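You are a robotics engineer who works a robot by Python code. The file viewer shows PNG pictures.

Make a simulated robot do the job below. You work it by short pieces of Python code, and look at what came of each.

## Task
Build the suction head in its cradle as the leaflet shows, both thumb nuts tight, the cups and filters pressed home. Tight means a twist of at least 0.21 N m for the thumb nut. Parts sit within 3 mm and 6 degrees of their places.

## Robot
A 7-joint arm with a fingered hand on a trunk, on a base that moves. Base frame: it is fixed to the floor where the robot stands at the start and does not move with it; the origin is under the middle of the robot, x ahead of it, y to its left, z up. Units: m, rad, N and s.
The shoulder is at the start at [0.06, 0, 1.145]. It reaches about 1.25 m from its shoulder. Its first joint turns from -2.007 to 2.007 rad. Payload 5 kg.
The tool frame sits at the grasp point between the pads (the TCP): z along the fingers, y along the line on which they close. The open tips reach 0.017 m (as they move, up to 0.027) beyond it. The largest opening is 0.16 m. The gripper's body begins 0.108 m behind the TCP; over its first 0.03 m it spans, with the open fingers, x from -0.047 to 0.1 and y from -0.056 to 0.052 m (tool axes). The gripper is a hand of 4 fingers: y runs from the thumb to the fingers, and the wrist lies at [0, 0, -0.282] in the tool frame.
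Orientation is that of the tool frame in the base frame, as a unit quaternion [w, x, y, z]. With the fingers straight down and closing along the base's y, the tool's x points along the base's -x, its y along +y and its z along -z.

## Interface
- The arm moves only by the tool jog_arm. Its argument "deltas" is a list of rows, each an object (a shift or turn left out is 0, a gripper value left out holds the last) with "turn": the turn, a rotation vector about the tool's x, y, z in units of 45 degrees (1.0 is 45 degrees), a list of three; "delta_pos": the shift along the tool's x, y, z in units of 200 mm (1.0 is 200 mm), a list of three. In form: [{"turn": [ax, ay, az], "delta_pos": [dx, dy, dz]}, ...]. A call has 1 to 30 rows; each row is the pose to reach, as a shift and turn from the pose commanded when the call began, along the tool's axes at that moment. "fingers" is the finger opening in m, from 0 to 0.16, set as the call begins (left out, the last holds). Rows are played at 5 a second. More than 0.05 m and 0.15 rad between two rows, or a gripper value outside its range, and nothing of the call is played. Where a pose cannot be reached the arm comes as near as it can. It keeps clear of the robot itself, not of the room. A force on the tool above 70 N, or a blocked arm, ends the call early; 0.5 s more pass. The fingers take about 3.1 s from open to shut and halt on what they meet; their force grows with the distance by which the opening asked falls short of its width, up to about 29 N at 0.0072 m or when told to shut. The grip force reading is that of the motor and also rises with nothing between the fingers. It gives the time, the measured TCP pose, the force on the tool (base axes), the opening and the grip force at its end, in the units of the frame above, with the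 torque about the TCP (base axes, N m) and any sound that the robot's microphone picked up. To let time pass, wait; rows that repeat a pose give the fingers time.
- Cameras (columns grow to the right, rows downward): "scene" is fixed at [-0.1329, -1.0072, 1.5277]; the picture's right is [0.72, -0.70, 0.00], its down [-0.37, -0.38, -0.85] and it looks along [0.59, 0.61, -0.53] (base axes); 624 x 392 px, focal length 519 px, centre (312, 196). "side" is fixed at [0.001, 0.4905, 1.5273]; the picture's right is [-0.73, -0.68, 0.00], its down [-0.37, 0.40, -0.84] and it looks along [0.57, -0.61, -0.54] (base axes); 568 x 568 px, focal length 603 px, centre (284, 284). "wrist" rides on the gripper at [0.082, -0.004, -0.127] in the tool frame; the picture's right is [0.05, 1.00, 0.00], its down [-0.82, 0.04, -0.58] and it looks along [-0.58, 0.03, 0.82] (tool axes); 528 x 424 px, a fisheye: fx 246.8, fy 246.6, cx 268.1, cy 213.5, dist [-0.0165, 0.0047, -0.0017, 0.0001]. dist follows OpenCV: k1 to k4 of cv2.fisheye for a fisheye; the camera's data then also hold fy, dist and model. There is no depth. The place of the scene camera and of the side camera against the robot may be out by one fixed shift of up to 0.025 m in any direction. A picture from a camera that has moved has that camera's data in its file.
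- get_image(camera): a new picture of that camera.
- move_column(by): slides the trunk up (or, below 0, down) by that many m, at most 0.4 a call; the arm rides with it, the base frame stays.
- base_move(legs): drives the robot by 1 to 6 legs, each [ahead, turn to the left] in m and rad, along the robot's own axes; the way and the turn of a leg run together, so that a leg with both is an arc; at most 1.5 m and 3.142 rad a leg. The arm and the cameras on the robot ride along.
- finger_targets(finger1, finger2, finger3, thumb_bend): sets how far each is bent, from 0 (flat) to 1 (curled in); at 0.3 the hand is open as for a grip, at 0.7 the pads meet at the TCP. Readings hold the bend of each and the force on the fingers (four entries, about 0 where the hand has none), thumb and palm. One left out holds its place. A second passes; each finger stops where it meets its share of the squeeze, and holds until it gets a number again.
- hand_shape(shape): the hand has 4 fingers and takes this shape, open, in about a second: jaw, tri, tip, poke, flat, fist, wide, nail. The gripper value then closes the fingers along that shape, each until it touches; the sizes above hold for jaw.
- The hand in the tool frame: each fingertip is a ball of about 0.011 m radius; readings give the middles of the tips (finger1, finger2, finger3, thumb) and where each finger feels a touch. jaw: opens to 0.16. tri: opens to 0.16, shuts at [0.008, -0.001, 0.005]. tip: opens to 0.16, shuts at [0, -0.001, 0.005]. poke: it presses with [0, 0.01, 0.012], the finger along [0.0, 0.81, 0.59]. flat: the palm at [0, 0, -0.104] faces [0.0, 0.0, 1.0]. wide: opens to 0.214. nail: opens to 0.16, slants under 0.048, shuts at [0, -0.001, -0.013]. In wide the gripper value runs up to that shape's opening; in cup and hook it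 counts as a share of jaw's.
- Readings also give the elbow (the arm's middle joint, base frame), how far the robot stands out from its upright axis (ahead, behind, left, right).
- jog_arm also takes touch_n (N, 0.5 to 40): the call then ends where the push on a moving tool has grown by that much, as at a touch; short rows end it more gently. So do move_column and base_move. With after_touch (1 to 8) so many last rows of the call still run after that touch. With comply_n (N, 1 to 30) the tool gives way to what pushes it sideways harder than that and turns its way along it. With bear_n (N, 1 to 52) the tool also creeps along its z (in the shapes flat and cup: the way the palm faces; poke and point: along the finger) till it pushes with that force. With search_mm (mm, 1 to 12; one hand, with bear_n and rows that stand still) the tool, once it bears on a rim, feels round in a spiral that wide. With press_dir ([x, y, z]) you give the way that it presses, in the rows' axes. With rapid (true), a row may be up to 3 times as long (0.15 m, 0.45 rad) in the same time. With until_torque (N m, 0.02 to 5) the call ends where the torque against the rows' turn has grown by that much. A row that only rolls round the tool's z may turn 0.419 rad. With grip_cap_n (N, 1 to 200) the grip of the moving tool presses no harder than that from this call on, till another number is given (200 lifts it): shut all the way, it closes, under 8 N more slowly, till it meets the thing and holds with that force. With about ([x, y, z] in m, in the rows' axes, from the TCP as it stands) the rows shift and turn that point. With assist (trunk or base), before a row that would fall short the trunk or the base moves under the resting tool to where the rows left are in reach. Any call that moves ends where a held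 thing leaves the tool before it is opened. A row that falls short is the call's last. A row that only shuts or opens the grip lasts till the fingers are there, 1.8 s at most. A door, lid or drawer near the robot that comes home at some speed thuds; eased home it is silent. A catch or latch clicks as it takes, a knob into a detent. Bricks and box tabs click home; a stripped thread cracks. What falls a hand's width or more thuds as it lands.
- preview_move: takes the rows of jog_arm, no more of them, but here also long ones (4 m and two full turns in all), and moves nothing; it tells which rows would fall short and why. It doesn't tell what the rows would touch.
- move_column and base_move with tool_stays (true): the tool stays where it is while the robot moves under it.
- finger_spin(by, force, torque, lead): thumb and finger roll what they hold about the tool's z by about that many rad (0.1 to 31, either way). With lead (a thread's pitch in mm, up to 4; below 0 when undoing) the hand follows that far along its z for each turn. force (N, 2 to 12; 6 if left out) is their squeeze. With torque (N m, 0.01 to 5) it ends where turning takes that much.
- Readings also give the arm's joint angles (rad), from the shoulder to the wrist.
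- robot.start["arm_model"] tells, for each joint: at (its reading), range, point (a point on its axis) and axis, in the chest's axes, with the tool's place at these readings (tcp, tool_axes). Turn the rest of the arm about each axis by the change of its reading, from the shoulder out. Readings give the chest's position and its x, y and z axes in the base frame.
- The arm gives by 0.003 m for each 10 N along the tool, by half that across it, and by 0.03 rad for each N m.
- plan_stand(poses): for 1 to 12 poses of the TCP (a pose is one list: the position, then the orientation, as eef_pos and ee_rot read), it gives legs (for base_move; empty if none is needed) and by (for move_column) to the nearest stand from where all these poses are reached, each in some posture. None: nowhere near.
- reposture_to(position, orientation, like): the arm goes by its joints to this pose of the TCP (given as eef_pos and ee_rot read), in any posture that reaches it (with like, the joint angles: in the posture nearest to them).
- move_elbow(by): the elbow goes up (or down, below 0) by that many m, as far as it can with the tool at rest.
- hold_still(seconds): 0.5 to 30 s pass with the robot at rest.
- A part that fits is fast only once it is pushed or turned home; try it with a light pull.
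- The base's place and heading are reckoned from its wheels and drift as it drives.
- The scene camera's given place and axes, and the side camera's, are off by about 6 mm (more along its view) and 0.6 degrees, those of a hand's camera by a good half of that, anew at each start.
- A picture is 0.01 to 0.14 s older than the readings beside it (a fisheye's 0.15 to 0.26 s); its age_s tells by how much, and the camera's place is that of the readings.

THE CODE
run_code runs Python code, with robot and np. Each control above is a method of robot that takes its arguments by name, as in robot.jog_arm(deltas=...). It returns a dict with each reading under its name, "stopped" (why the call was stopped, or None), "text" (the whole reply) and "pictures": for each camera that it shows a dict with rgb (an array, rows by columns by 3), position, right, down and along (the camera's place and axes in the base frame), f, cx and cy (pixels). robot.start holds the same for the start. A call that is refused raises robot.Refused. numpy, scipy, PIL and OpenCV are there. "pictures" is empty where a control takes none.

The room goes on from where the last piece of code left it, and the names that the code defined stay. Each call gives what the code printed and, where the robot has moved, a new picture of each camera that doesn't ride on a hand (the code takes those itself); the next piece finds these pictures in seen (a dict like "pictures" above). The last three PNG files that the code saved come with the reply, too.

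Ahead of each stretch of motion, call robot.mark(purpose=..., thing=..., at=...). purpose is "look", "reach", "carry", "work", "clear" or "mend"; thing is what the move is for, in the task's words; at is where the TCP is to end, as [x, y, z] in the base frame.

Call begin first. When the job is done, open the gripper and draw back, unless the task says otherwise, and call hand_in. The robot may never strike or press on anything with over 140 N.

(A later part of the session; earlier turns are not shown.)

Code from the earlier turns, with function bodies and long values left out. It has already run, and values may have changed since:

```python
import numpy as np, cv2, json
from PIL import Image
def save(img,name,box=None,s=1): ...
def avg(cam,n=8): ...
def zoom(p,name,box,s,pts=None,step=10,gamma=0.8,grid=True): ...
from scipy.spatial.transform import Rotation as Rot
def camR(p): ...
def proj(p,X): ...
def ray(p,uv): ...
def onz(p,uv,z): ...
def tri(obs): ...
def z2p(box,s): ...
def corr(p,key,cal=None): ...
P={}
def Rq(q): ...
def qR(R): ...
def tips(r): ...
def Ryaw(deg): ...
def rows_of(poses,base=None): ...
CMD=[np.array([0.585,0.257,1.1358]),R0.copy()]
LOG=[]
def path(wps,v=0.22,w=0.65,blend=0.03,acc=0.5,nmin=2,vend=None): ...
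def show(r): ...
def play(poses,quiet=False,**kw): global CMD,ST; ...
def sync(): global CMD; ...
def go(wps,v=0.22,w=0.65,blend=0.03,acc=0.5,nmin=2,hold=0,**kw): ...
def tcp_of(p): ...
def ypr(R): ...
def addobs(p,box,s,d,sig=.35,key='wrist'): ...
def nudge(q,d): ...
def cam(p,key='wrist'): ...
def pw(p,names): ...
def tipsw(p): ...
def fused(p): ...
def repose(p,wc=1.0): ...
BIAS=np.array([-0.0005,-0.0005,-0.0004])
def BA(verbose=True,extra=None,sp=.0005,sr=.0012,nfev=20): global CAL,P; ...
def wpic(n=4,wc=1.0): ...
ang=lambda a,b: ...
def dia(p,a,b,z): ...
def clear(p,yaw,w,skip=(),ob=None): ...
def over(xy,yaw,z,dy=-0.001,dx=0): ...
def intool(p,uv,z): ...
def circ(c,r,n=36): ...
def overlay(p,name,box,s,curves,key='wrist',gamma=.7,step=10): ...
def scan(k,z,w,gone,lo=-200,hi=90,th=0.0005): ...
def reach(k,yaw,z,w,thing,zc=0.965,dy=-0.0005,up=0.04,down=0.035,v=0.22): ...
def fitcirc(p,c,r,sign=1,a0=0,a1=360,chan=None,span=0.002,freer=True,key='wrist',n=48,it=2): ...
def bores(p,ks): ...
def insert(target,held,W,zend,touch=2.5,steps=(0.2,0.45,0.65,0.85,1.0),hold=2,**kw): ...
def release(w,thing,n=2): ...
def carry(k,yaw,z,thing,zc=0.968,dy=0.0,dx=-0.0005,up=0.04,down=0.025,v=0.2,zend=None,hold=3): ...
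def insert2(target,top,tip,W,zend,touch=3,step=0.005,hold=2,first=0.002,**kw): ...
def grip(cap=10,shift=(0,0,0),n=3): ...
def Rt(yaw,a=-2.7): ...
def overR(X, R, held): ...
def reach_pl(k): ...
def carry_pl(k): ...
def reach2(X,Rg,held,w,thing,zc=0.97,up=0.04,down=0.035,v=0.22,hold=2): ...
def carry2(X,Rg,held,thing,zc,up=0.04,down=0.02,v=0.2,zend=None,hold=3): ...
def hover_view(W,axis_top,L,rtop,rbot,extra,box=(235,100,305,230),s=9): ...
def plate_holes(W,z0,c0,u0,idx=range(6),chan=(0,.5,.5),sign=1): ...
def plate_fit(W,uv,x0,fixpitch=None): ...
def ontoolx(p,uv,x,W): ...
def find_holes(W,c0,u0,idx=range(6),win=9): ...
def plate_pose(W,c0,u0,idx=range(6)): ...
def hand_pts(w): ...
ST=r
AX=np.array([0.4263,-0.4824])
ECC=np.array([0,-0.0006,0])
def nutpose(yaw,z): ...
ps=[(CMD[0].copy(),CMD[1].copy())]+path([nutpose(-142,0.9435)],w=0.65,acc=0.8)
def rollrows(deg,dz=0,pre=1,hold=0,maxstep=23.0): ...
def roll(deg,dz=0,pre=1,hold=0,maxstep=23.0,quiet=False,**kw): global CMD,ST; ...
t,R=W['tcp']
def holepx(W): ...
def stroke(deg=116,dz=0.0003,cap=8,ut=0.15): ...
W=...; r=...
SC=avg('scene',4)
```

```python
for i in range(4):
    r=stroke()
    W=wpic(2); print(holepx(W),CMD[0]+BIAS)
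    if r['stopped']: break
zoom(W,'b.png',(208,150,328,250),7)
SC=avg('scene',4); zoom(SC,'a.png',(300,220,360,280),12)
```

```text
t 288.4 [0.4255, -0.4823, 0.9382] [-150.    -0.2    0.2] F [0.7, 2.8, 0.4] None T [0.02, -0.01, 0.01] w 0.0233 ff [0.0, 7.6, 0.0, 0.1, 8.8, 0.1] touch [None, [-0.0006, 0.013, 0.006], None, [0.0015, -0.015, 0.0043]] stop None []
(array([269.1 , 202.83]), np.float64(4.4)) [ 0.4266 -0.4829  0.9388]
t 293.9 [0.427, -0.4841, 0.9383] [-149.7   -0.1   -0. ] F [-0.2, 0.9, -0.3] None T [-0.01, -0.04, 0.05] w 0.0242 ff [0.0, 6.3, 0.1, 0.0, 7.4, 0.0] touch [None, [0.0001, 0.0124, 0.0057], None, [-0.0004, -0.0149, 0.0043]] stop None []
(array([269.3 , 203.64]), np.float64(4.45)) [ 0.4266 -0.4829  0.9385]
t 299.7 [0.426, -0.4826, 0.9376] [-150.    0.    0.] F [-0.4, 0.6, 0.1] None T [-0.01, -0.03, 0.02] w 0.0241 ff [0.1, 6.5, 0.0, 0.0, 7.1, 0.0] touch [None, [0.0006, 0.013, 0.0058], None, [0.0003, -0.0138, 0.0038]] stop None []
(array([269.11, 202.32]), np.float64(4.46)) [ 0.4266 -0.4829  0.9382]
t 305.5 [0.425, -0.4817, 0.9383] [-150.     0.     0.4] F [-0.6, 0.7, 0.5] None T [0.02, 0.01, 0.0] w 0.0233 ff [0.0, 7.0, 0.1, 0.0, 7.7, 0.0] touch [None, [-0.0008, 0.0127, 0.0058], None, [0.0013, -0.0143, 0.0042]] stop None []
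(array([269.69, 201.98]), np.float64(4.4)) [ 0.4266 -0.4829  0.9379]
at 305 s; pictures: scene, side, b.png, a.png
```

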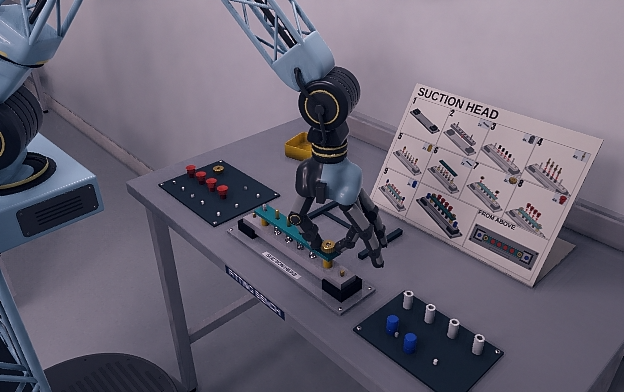

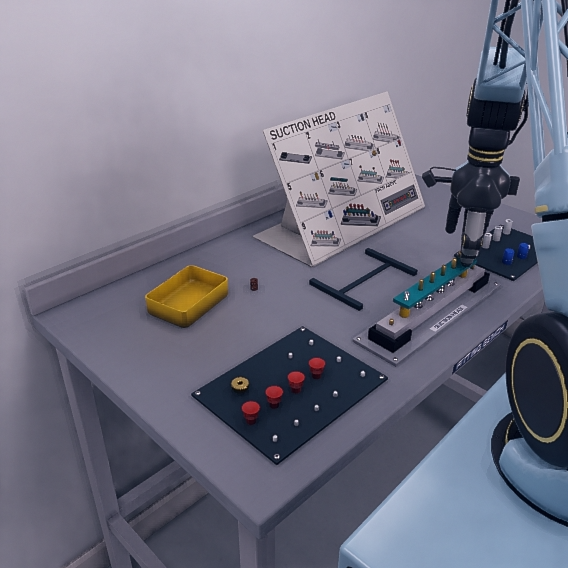

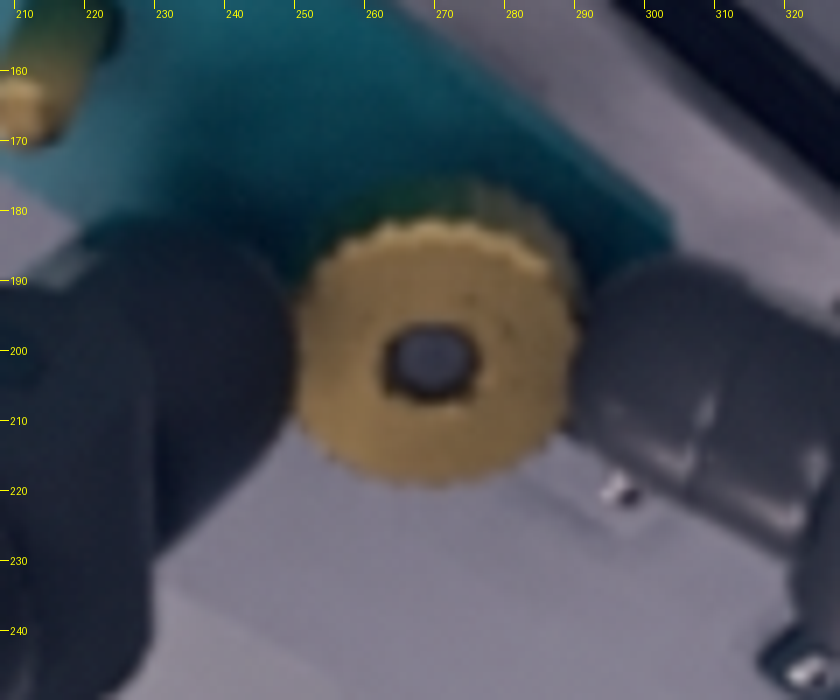

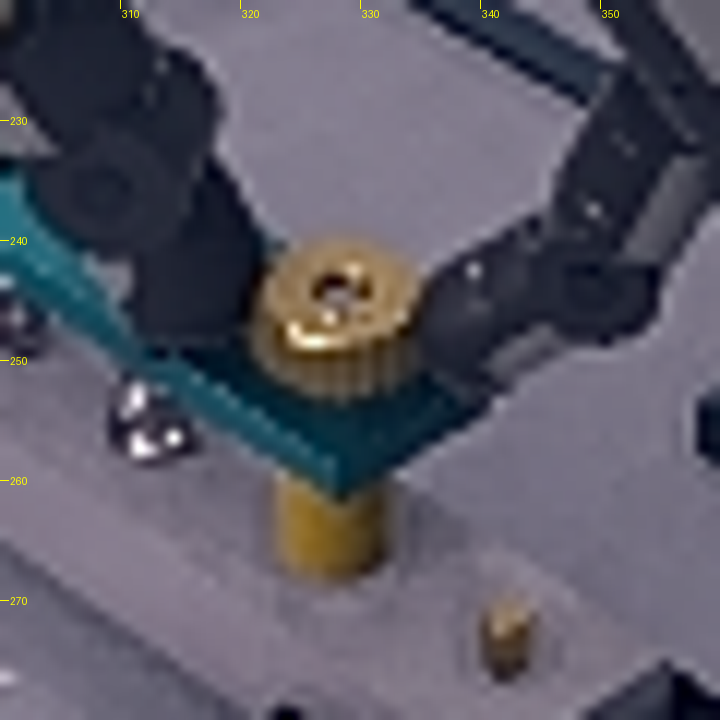

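```python
for i in range(3):
    r=stroke(dz=0.0002)
    W=wpic(2); print(holepx(W),CMD[0]+BIAS)
    if r['stopped'] or r['contact_force'][2]>3: break
print(r['text'])
zoom(W,'b.png',(208,150,328,250),7)
SC=avg('scene',4); zoom(SC,'a.png',(300,220,360,280),12)
```

```text
t 310.9 [0.4271, -0.484, 0.9373] [-149.9   -0.2    0.2] F [-3.2, 2.4, 1.1] None T [0.04, -0.01, 0.13] w 0.023 ff [0.1, 6.7, 0.0, 0.0, 9.5, 0.0] touch [None, [-0.0001, 0.0129, 0.0053], None, [0.0001, -0.0137, 0.0039]] stop None []
(array([268.98, 201.81]), np.float64(4.56)) [ 0.4266 -0.4829  0.9377]
t 316.8 [0.4256, -0.4832, 0.9393] [-149.9    0.     0. ] F [-3.5, -0.3, 0.8] None T [0.03, 0.02, 0.14] w 0.0229 ff [0.0, 6.0, 0.1, 0.0, 9.1, 0.1] touch [None, [0.0022, 0.0132, 0.0058], None, [0.0024, -0.0129, 0.0052]] stop None []
(array([270.12, 201.68]), np.float64(4.44)) [ 0.4266 -0.4829  0.9375]
t 322.7 [0.4255, -0.4825, 0.9373] [-150.1    0.1    0.1] F [-3.6, -1.6, 0.9] None T [0.01, 0.0, 0.12] w 0.0214 ff [0.1, 7.9, 0.1, 0.0, 9.2, 0.0] touch [None, [-0.0004, 0.0127, 0.0061], None, [0.001, -0.0143, 0.0039]] stop None []
(array([269.66, 199.19]), np.float64(4.43)) [ 0.4266 -0.4829  0.9373]
t: 322.7
eef_pos: [0.4255, -0.4825, 0.9373]
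ee_rot: [0.001, 0.966, 0.258, 0.001]
contact_force: [-3.6, -1.6, 0.9]
torque: [0.01, 0.0, 0.12]
gripper_width: 0.0214
gripper_force: 8.0
shape: tip
bend: [0.26, 0.65, 0.22, 0.64]
finger forces: [0.1, 7.9, 0.1, 0.0, 9.2, 0.0]
fingertips: [[0.0297, 0.0943, 0.0052], [0.0011, 0.0211, 0.0055], [-0.0296, 0.1004, 0.0023], [0.0001, -0.0242, 0.0037]]
touch: [-, [-0.0004, 0.0127, 0.0061], -, [0.001, -0.0143, 0.0039]]
joint angles: [0.688, 0.541, -0.293, 1.953, 0.239, 0.679, -0.08]
elbow: [0.2785, -0.1944, 1.5527]
joints allow a turn about the tool's z of: [3.84, -4.014]
trunk travel left (down, up): [-0.5, 0.49]
robot x, y, heading: [-0.0015, 0.0008, -0.001]
stands out: [0.521, 0.31, 0.35, 0.602]
chest position: [0.0004, -0.0004, 1.1446]
chest axes: [[1.0, 0.0, 0.0001], [0.0, 1.0, 0.0001], [-0.0001, -0.0001, 1.0]]
at 323 s; pictures: scene, side, b.png, a.png
```

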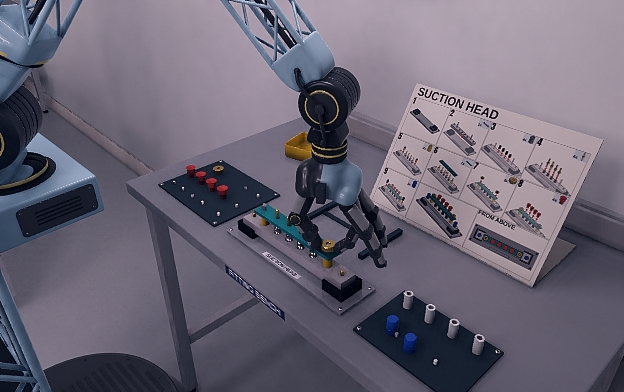

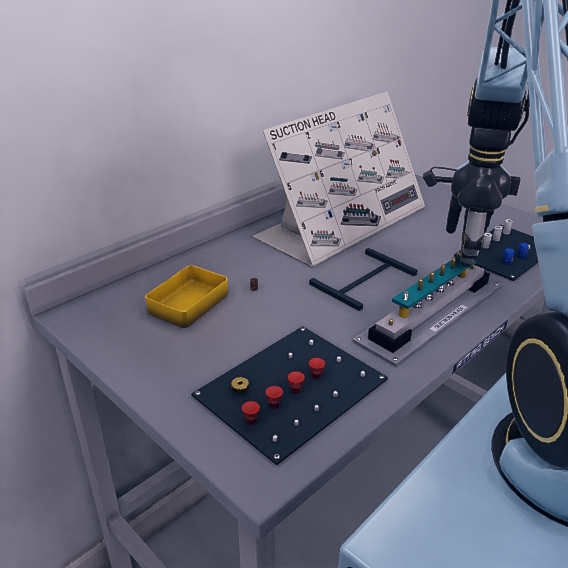

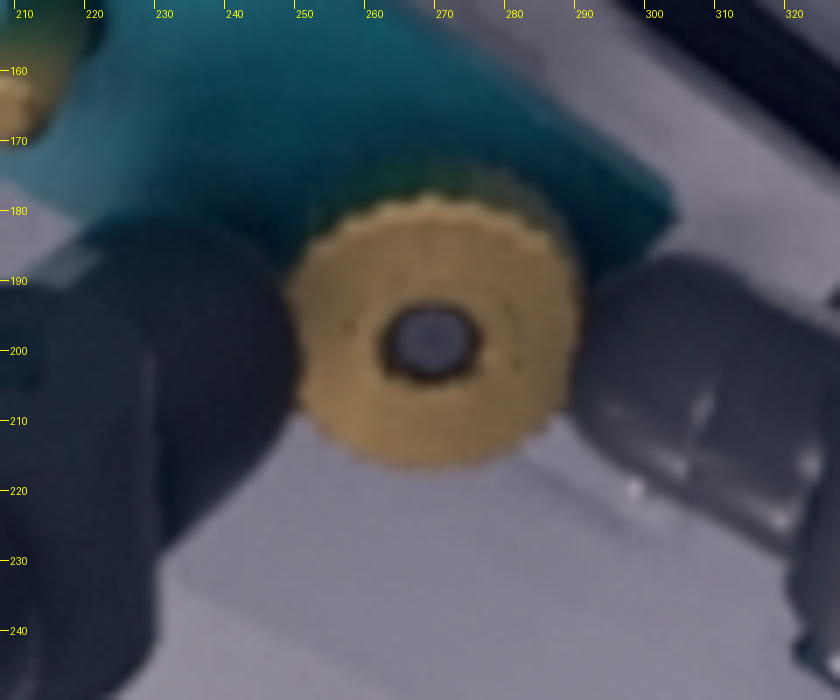

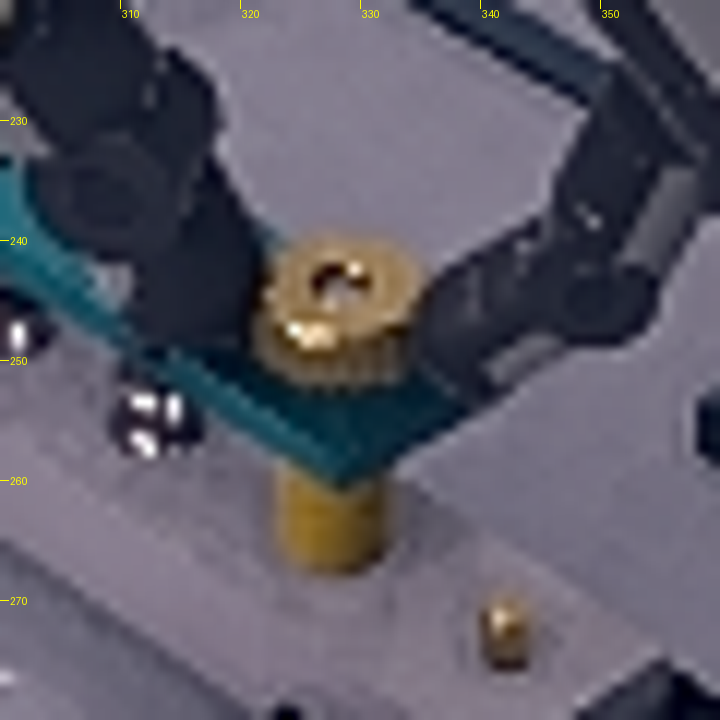

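```python
r=roll(-88,0.0006,pre=1,fingers=0.036)
r=roll(60,0,pre=1,hold=2,maxstep=4.0,fingers=0.0,grip_cap_n=20,until_torque=0.29)
print(r['text'])
W=wpic(2); print(holepx(W),CMD[0]+BIAS)
zoom(W,'b.png',(208,150,328,250),7)
SC=avg('scene',4); zoom(SC,'a.png',(300,220,360,280),12)
```

```text
t 325.5 [0.4267, -0.4829, 0.9377] [-61.7  -0.2  -0.4] F [-1.0, 0.1, -0.6] None T [0.03, 0.0, 0.0] w 0.0343 ff [0.0, 0.0, 0.1, 0.0, 0.2, 0.1] touch None stop None []
t 332.5 [0.4249, -0.4853, 0.9361] [-121.4   -0.6    0.1] F [-5.4, -6.6, 0.6] [-4.82, -5.87, 1.13] T [-0.02, -0.01, 0.27] w 0.0158 ff [0.0, 16.7, 0.1, 0.1, 21.1, 0.1] touch [None, [0.0006, 0.014, 0.0066], None, [0.0029, -0.0127, 0.0041]] stop None []
t: 332.5
eef_pos: [0.4249, -0.4853, 0.9361]
ee_rot: [0.003, 0.872, 0.489, -0.004]
contact_force: [-5.4, -6.6, 0.6]
mean force: [-4.82, -5.87, 1.13]
torque: [-0.02, -0.01, 0.27]
gripper_width: 0.0158
gripper_force: 20.1
shape: tip
bend: [0.24, 0.66, 0.15, 0.66]
finger forces: [0.0, 16.7, 0.1, 0.1, 21.1, 0.1]
fingertips: [[0.0297, 0.0995, 0.0036], [-0.0002, 0.0176, 0.0063], [-0.0295, 0.109, -0.0008], [0.0002, -0.0195, 0.0033]]
touch: [-, [0.0006, 0.014, 0.0066], -, [0.0029, -0.0127, 0.0041]]
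joint angles: [0.784, 0.532, -0.173, 1.951, 0.129, 0.663, -0.485]
elbow: [0.2581, -0.2121, 1.5551]
joints allow a turn about the tool's z of: [4.363, -3.491]
trunk travel left (down, up): [-0.5, 0.49]
robot x, y, heading: [-0.0015, 0.0008, -0.001]
stands out: [0.542, 0.31, 0.35, 0.585]
chest position: [0.0004, -0.0008, 1.1445]
chest axes: [[1.0, 0.0, 0.0002], [0.0, 1.0, 0.0005], [-0.0002, -0.0005, 1.0]]
(array([269.72, 201.81]), np.float64(4.5)) [ 0.4268 -0.4827  0.9367]
at 333 s; pictures: scene, side, b.png, a.png
```

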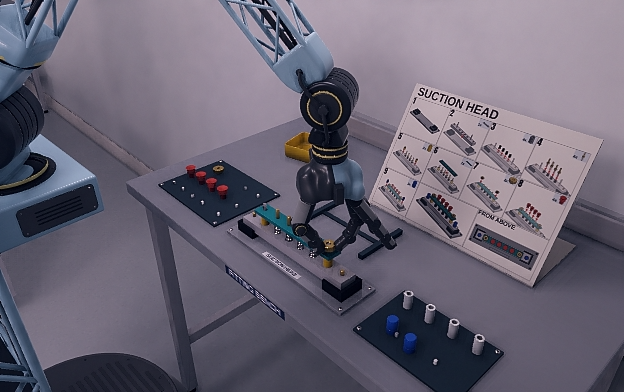

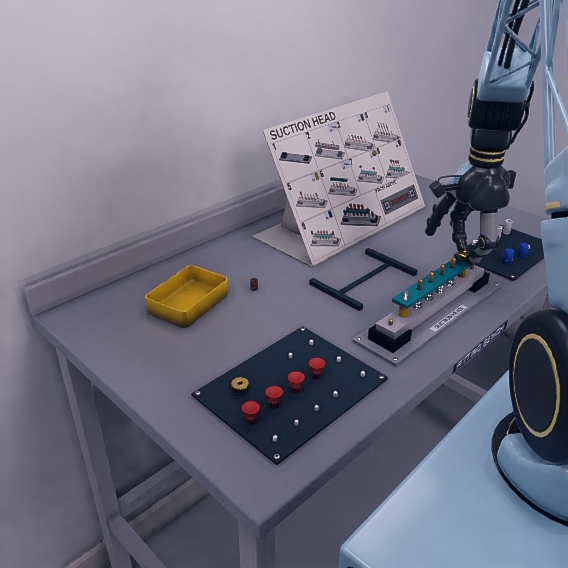

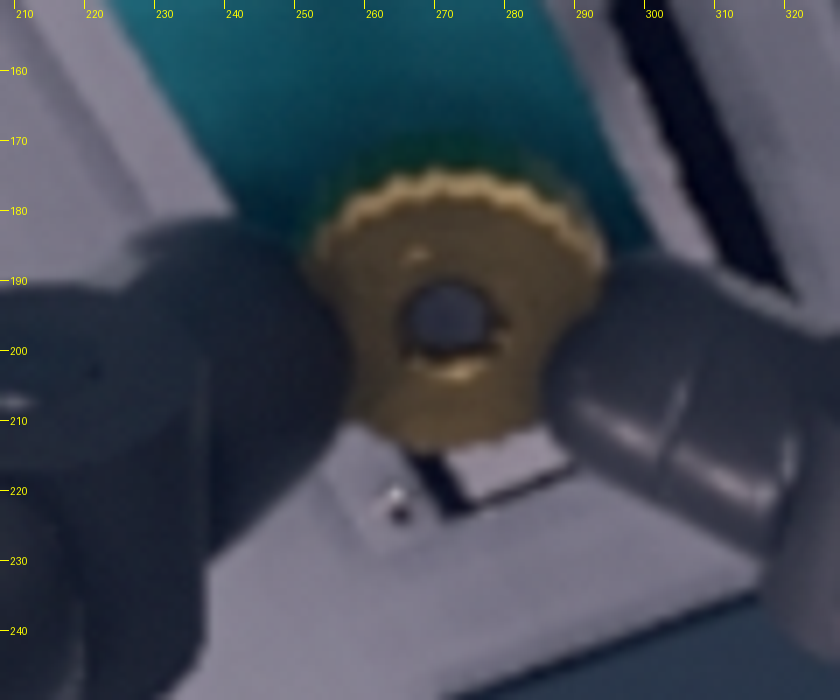

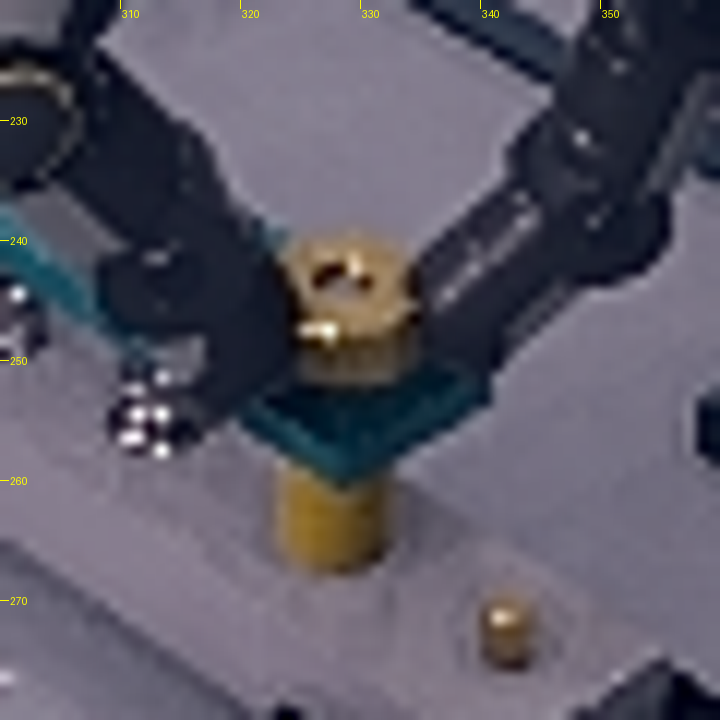

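```python
for i in range(3):
    r=robot.hold_still(seconds=0.5); ST=r
    print(r['t'],r['contact_force'],r.get('mean force'),r['torque'],r['gripper_width'],r['finger forces'],r.get('touch'))
W=wpic(3); Image.fromarray(W['rgb']).resize((1056,848),Image.BICUBIC).save('a.png')
zoom(W,'b.png',(208,150,328,250),7)
```

```text
333.0 [-4.4, -5.3, 1.8] [-4.94, -5.76, 1.3] [-0.03, -0.01, 0.24] 0.0158 [0.1, 16.9, 0.0, 0.0, 21.1, 0.1] [None, [0.0012, 0.014, 0.0065], None, [0.0035, -0.0129, 0.0045]]
333.5 [-4.0, -7.0, 1.2] [-4.02, -5.8, 0.69] [-0.04, -0.01, 0.28] 0.0158 [0.0, 16.8, 0.0, 0.0, 21.1, 0.1] [None, [0.0015, 0.0144, 0.0064], None, [0.0034, -0.0136, 0.0039]]
334.0 [-4.2, -6.6, 1.0] [-4.29, -6.12, 0.92] [-0.01, 0.0, 0.22] 0.0158 [0.0, 17.1, 0.0, 0.0, 21.1, 0.0] [None, [0.0004, 0.0138, 0.0064], None, [0.0033, -0.0126, 0.0037]]
at 334 s; pictures: scene, side, a.png, b.png
```

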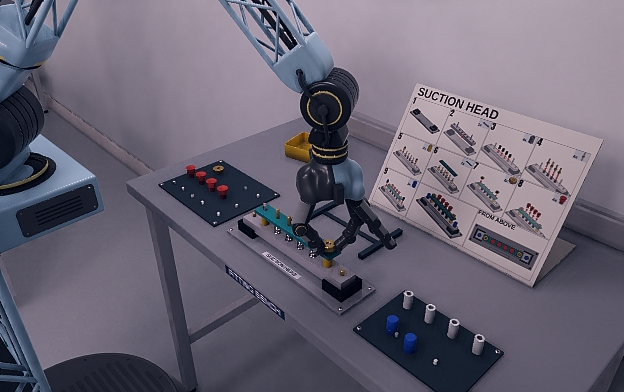

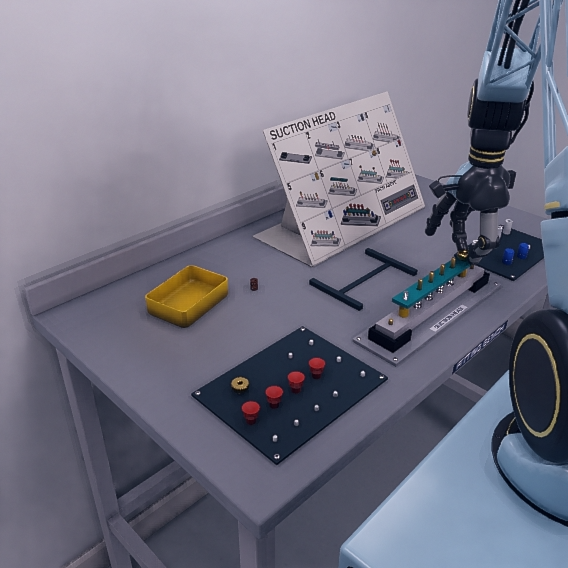

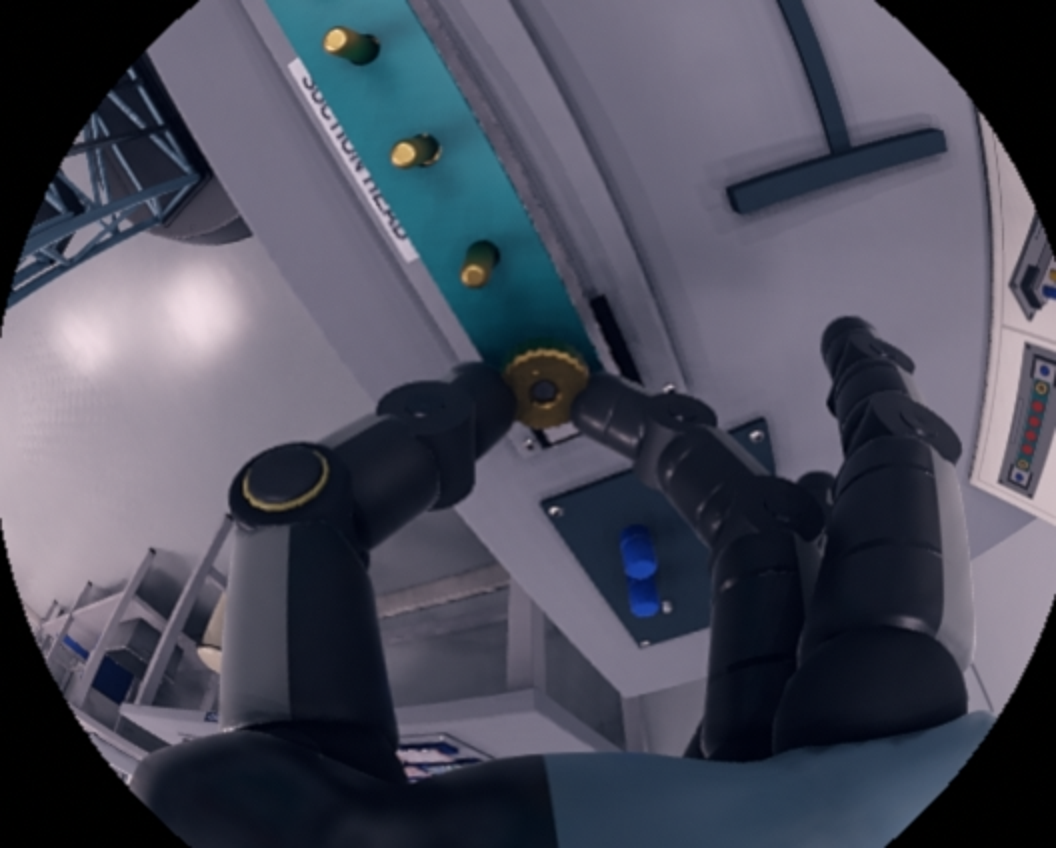

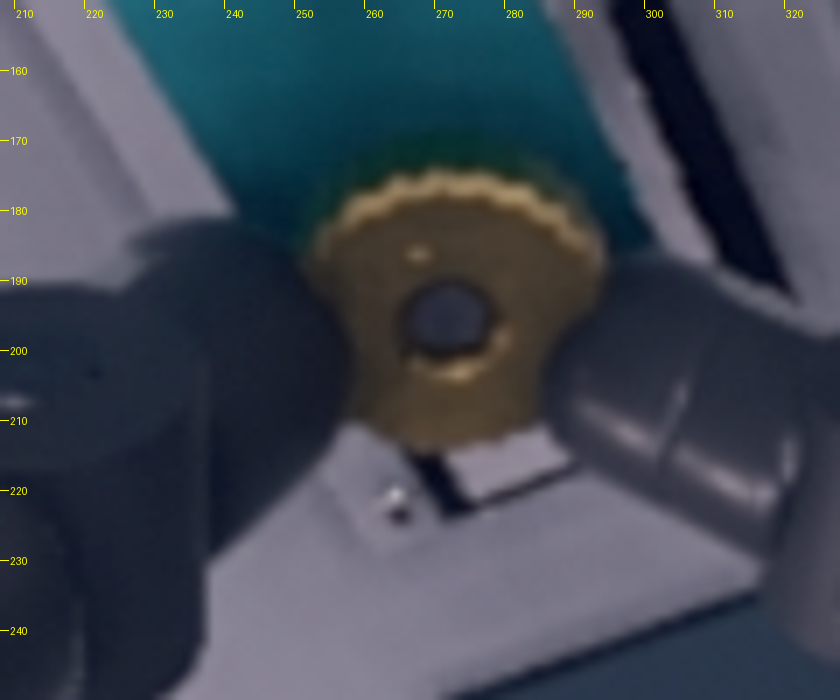

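```python
r=roll(-50,0,pre=1,hold=1,fingers=0.036)
W=wpic(3); zoom(W,'b.png',(208,150,328,250),7)
def nutoff(W,z=0.002):
    t,R=W['tcp']; c=t+R@np.array([0,0,z])
    c,rr,e=fitcirc(W,c,0.0135,sign=-1,span=0.004,chan=[1,0,-1]); c,rr,e=fitcirc(W,c,rr,sign=-1,span=0.0012,chan=[1,0,-1])
    return R.T@(c-t),rr,e,proj(cam(W),c)[0]
print(nutoff(W),holepx(W))
```

```text
t 337.3 [0.4257, -0.4818, 0.9367] [-71.4  -0.3  -0.4] F [-0.2, 0.2, 0.0] None T [0.0, 0.0, 0.03] w 0.0367 ff [0.0, 0.1, 0.0, 0.1, 0.1, 0.0] touch None stop None []
(array([0.0002, 0.0013, 0.002 ]), np.float64(0.013712863613605342), np.float64(0.00017159344837549328), array([271.8982, 201.6103])) (array([272.22, 202.17]), np.float64(4.39))
at 337 s; pictures: scene, side, b.png
```

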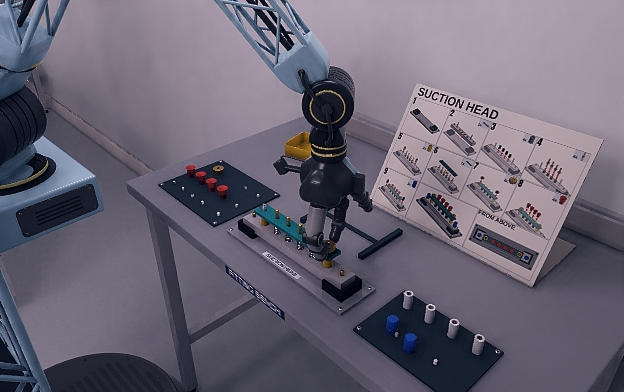

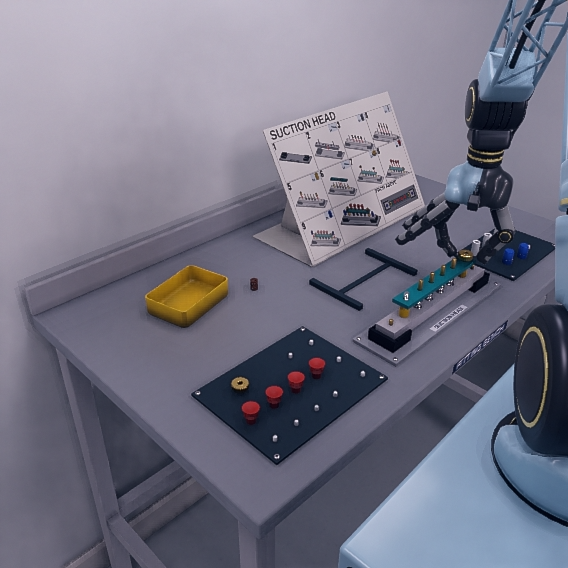

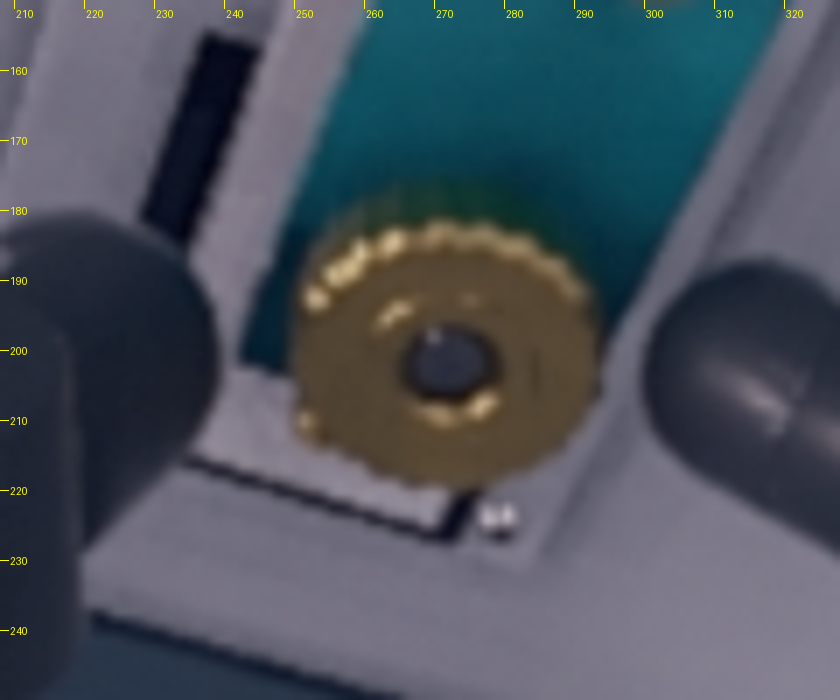

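```python
def tighten(deg,shift=(0,0,0),cap=26,ut=0.32,step=3.5):
    global ST,CMD
    s=np.array(shift,float); n=int(np.ceil(deg/step))
    rows=[{'turn':[0,0,0],'delta_pos':(s/0.2).tolist()}]*9+[{'turn':[0,0,float(deg*(i+1)/n/45)],'delta_pos':(s/0.2).tolist()} for i in range(n)]
    r=robot.jog_arm(deltas=rows,about=ECC.tolist(),fingers=0.0,grip_cap_n=cap,until_torque=ut); ST=r; LOG.append(r['text'])
    if r['stopped']: sync()
    else:
        c=CMD[0]+CMD[1]@(ECC+s); R=CMD[1]@Rot.from_euler('z',deg,degrees=True).as_matrix(); CMD=[c-R@ECC,R]
    print(r['text']); print(ypr(Rq(r['ee_rot'])))
    return r
r=tighten(42,(0,0.0014,0))
W=wpic(3); zoom(W,'b.png',(208,150,328,250),7)
```

```text
t: 343.4
eef_pos: [0.427, -0.4843, 0.9362]
ee_rot: [0.005, 0.835, 0.55, -0.003]
contact_force: [-3.0, -3.8, 0.4]
torque: [-0.04, -0.03, 0.2]
gripper_width: 0.0225
gripper_force: 25.5
shape: tip
bend: [0.27, 0.66, 0.27, 0.64]
finger forces: [0.0, 24.5, 0.1, 0.0, 25.6, 0.0]
fingertips: [[0.0303, 0.0948, 0.0038], [0.0003, 0.0198, 0.0058], [-0.0305, 0.0949, 0.004], [-0.0008, -0.0221, 0.0039]]
touch: [-, [-0.0002, 0.0129, 0.0059], -, [0.0001, -0.0138, 0.0033]]
joint angles: [0.808, 0.527, -0.136, 1.957, 0.099, 0.654, -0.6]
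elbow: [0.2563, -0.2101, 1.5543]
joints allow a turn about the tool's z of: [4.363, -3.316]
trunk travel left (down, up): [-0.5, 0.49]
robot x, y, heading: [-0.0015, 0.0008, -0.001]
stands out: [0.542, 0.31, 0.35, 0.564]
chest position: [0.0006, -0.0008, 1.1445]
chest axes: [[1.0, 0.0001, 0.0], [-0.0001, 1.0, 0.0005], [0.0, -0.0005, 1.0]]
[-113.2571   -0.6023    0.2894]
at 343 s; pictures: scene, side, b.png
```

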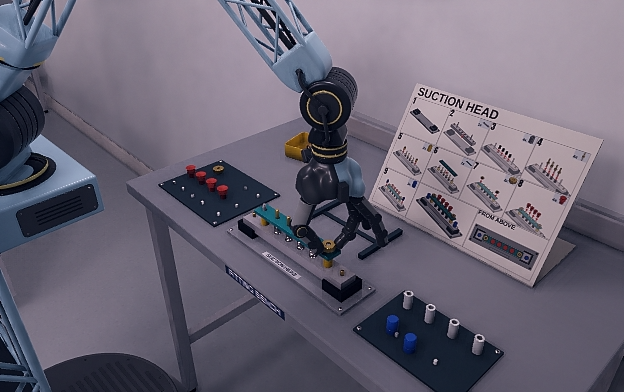

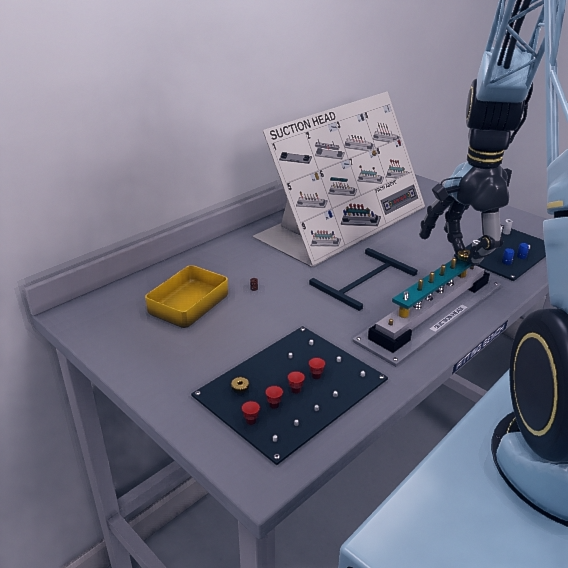

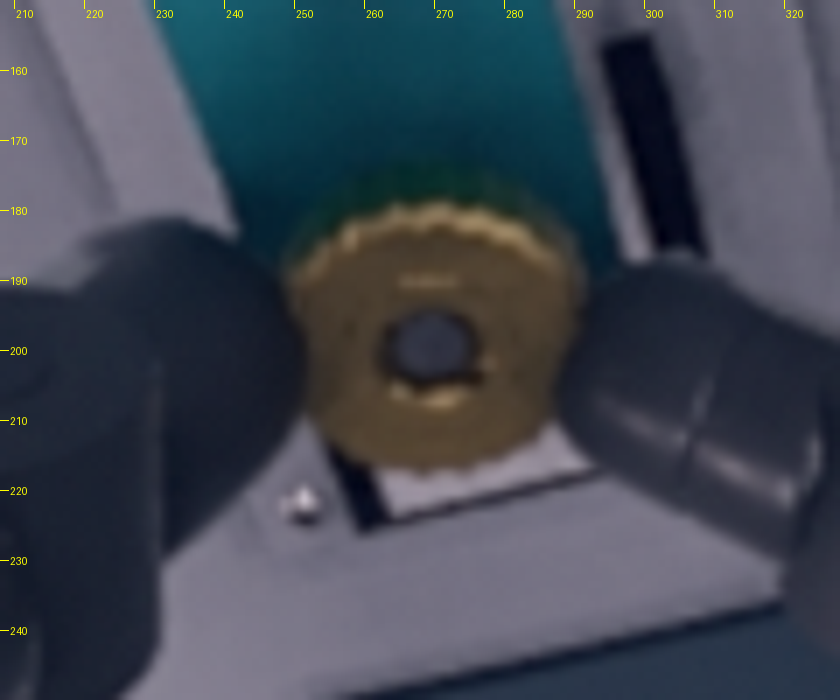

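```python
r=roll(34,0,pre=0,hold=1,maxstep=3.5,until_torque=0.12)
print(r['text'])
W=wpic(3); zoom(W,'b.png',(208,150,328,250),7)
SC=avg('scene',4); zoom(SC,'a.png',(230,190,380,310),7)
```

```text
t 347.1 [0.4266, -0.4827, 0.9372] [-146.8   -0.4    0.5] F [-0.7, -0.2, -0.2] None T [0.02, 0.03, -0.01] w 0.0021 ff [0.1, 0.3, 0.0, 0.0, 0.0, 0.1] touch None stop stopped in row 13: the held thing left the tool; the commanded pose is now the measured one []
t: 347.1
eef_pos: [0.4266, -0.4827, 0.9372]
ee_rot: [0.005, 0.958, 0.286, -0.002]
contact_force: [-0.7, -0.2, -0.2]
torque: [0.02, 0.03, -0.01]
gripper_width: 0.0021
gripper_force: 0.0
shape: tip
bend: [0.02, 0.71, 0.02, 0.69]
finger forces: [0.1, 0.3, 0.0, 0.0, 0.0, 0.1]
fingertips: [[0.0289, 0.1242, -0.0136], [-0.0002, 0.0085, 0.0064], [-0.03, 0.124, -0.0137], [-0.0004, -0.0141, 0.0045]]
joint angles: [0.691, 0.538, -0.281, 1.957, 0.223, 0.67, -0.119]
elbow: [0.2803, -0.1969, 1.5507]
joints allow a turn about the tool's z of: [3.84, -4.014]
trunk travel left (down, up): [-0.5, 0.49]
robot x, y, heading: [-0.0015, 0.0008, -0.001]
stands out: [0.537, 0.31, 0.35, 0.621]
chest position: [0.0006, -0.0008, 1.1445]
chest axes: [[1.0, 0.0003, 0.0], [-0.0003, 1.0, 0.0004], [0.0, -0.0004, 1.0]]
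stopped in row 13: the held thing left the tool; the commanded pose is now the measured one
at 347 s; pictures: scene, side, b.png, a.png
```

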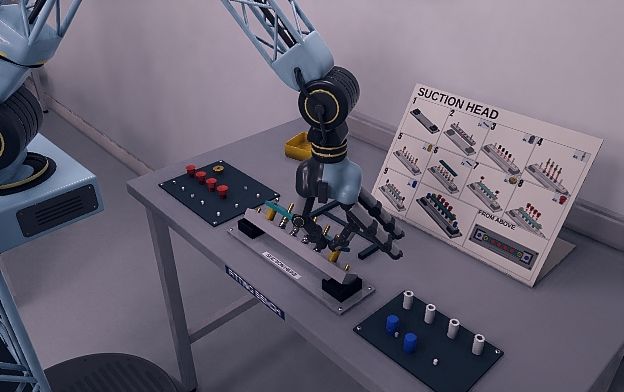

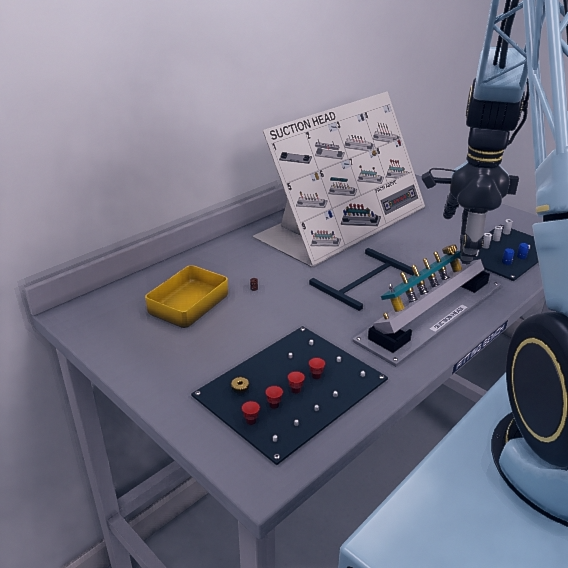

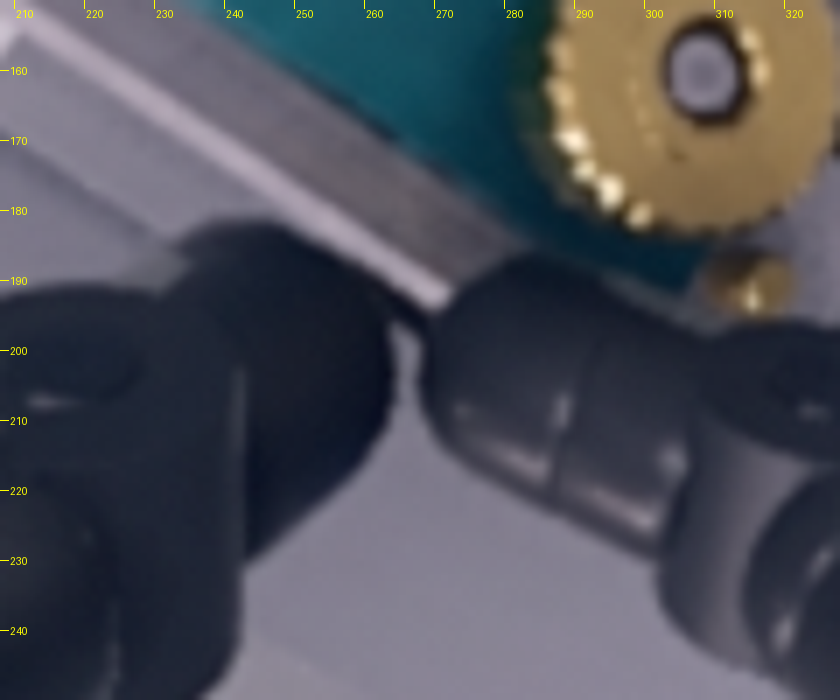

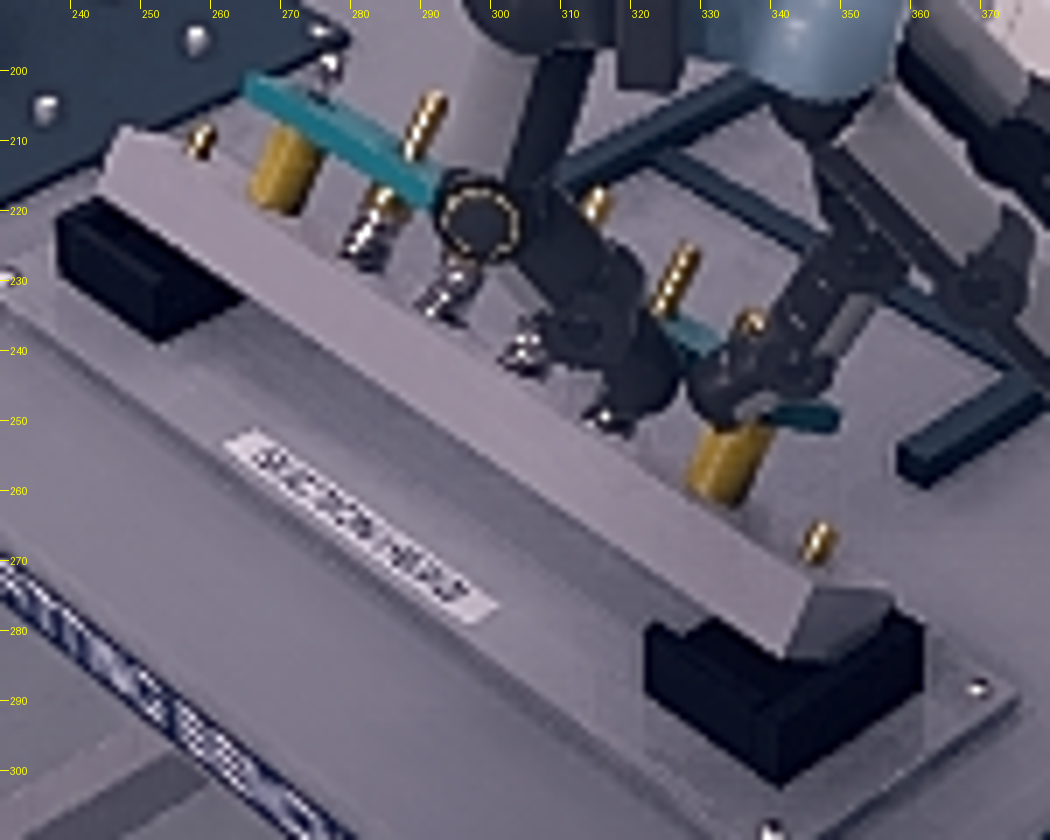

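```python
W=wpic(4); Image.fromarray(W['rgb']).resize((1056,848),Image.BICUBIC).save('a.png')
SC=avg('scene',6); SD=avg('side',6)
zoom(SC,'b.png',(300,215,385,310),11,gamma=0.6)
zoom(SD,'c.png',(360,230,500,360),8,gamma=0.6)
print({k:P[k] for k in P if k.startswith(('k','cs_','M'))})
```

```text
{'cs_LB': array([ 0.4763, -0.2175,  0.8507]), 'cs_LF': array([ 0.3962, -0.215 ,  0.8507]), 'cs_RF': array([ 0.3834, -0.5545,  0.8508]), 'kL_LB': array([ 0.4638, -0.228 ,  0.8731]), 'kL_LF': array([ 0.409 , -0.2263,  0.8731]), 'kR_RB': array([ 0.4518, -0.5462,  0.8731]), 'kR_RF': array([ 0.3963, -0.5428,  0.8732]), 'cs_RB': array([ 0.4638, -0.5572,  0.8507]), 'MLB': array([ 0.4558, -0.2366,  0.8841]), 'MLF': array([ 0.4146, -0.235 ,  0.8842]), 'MRB': array([ 0.4447, -0.5365,  0.8841]), 'MRF': array([ 0.4041, -0.5353,  0.8842])}
at 347 s; pictures: a.png, b.png, c.png
```

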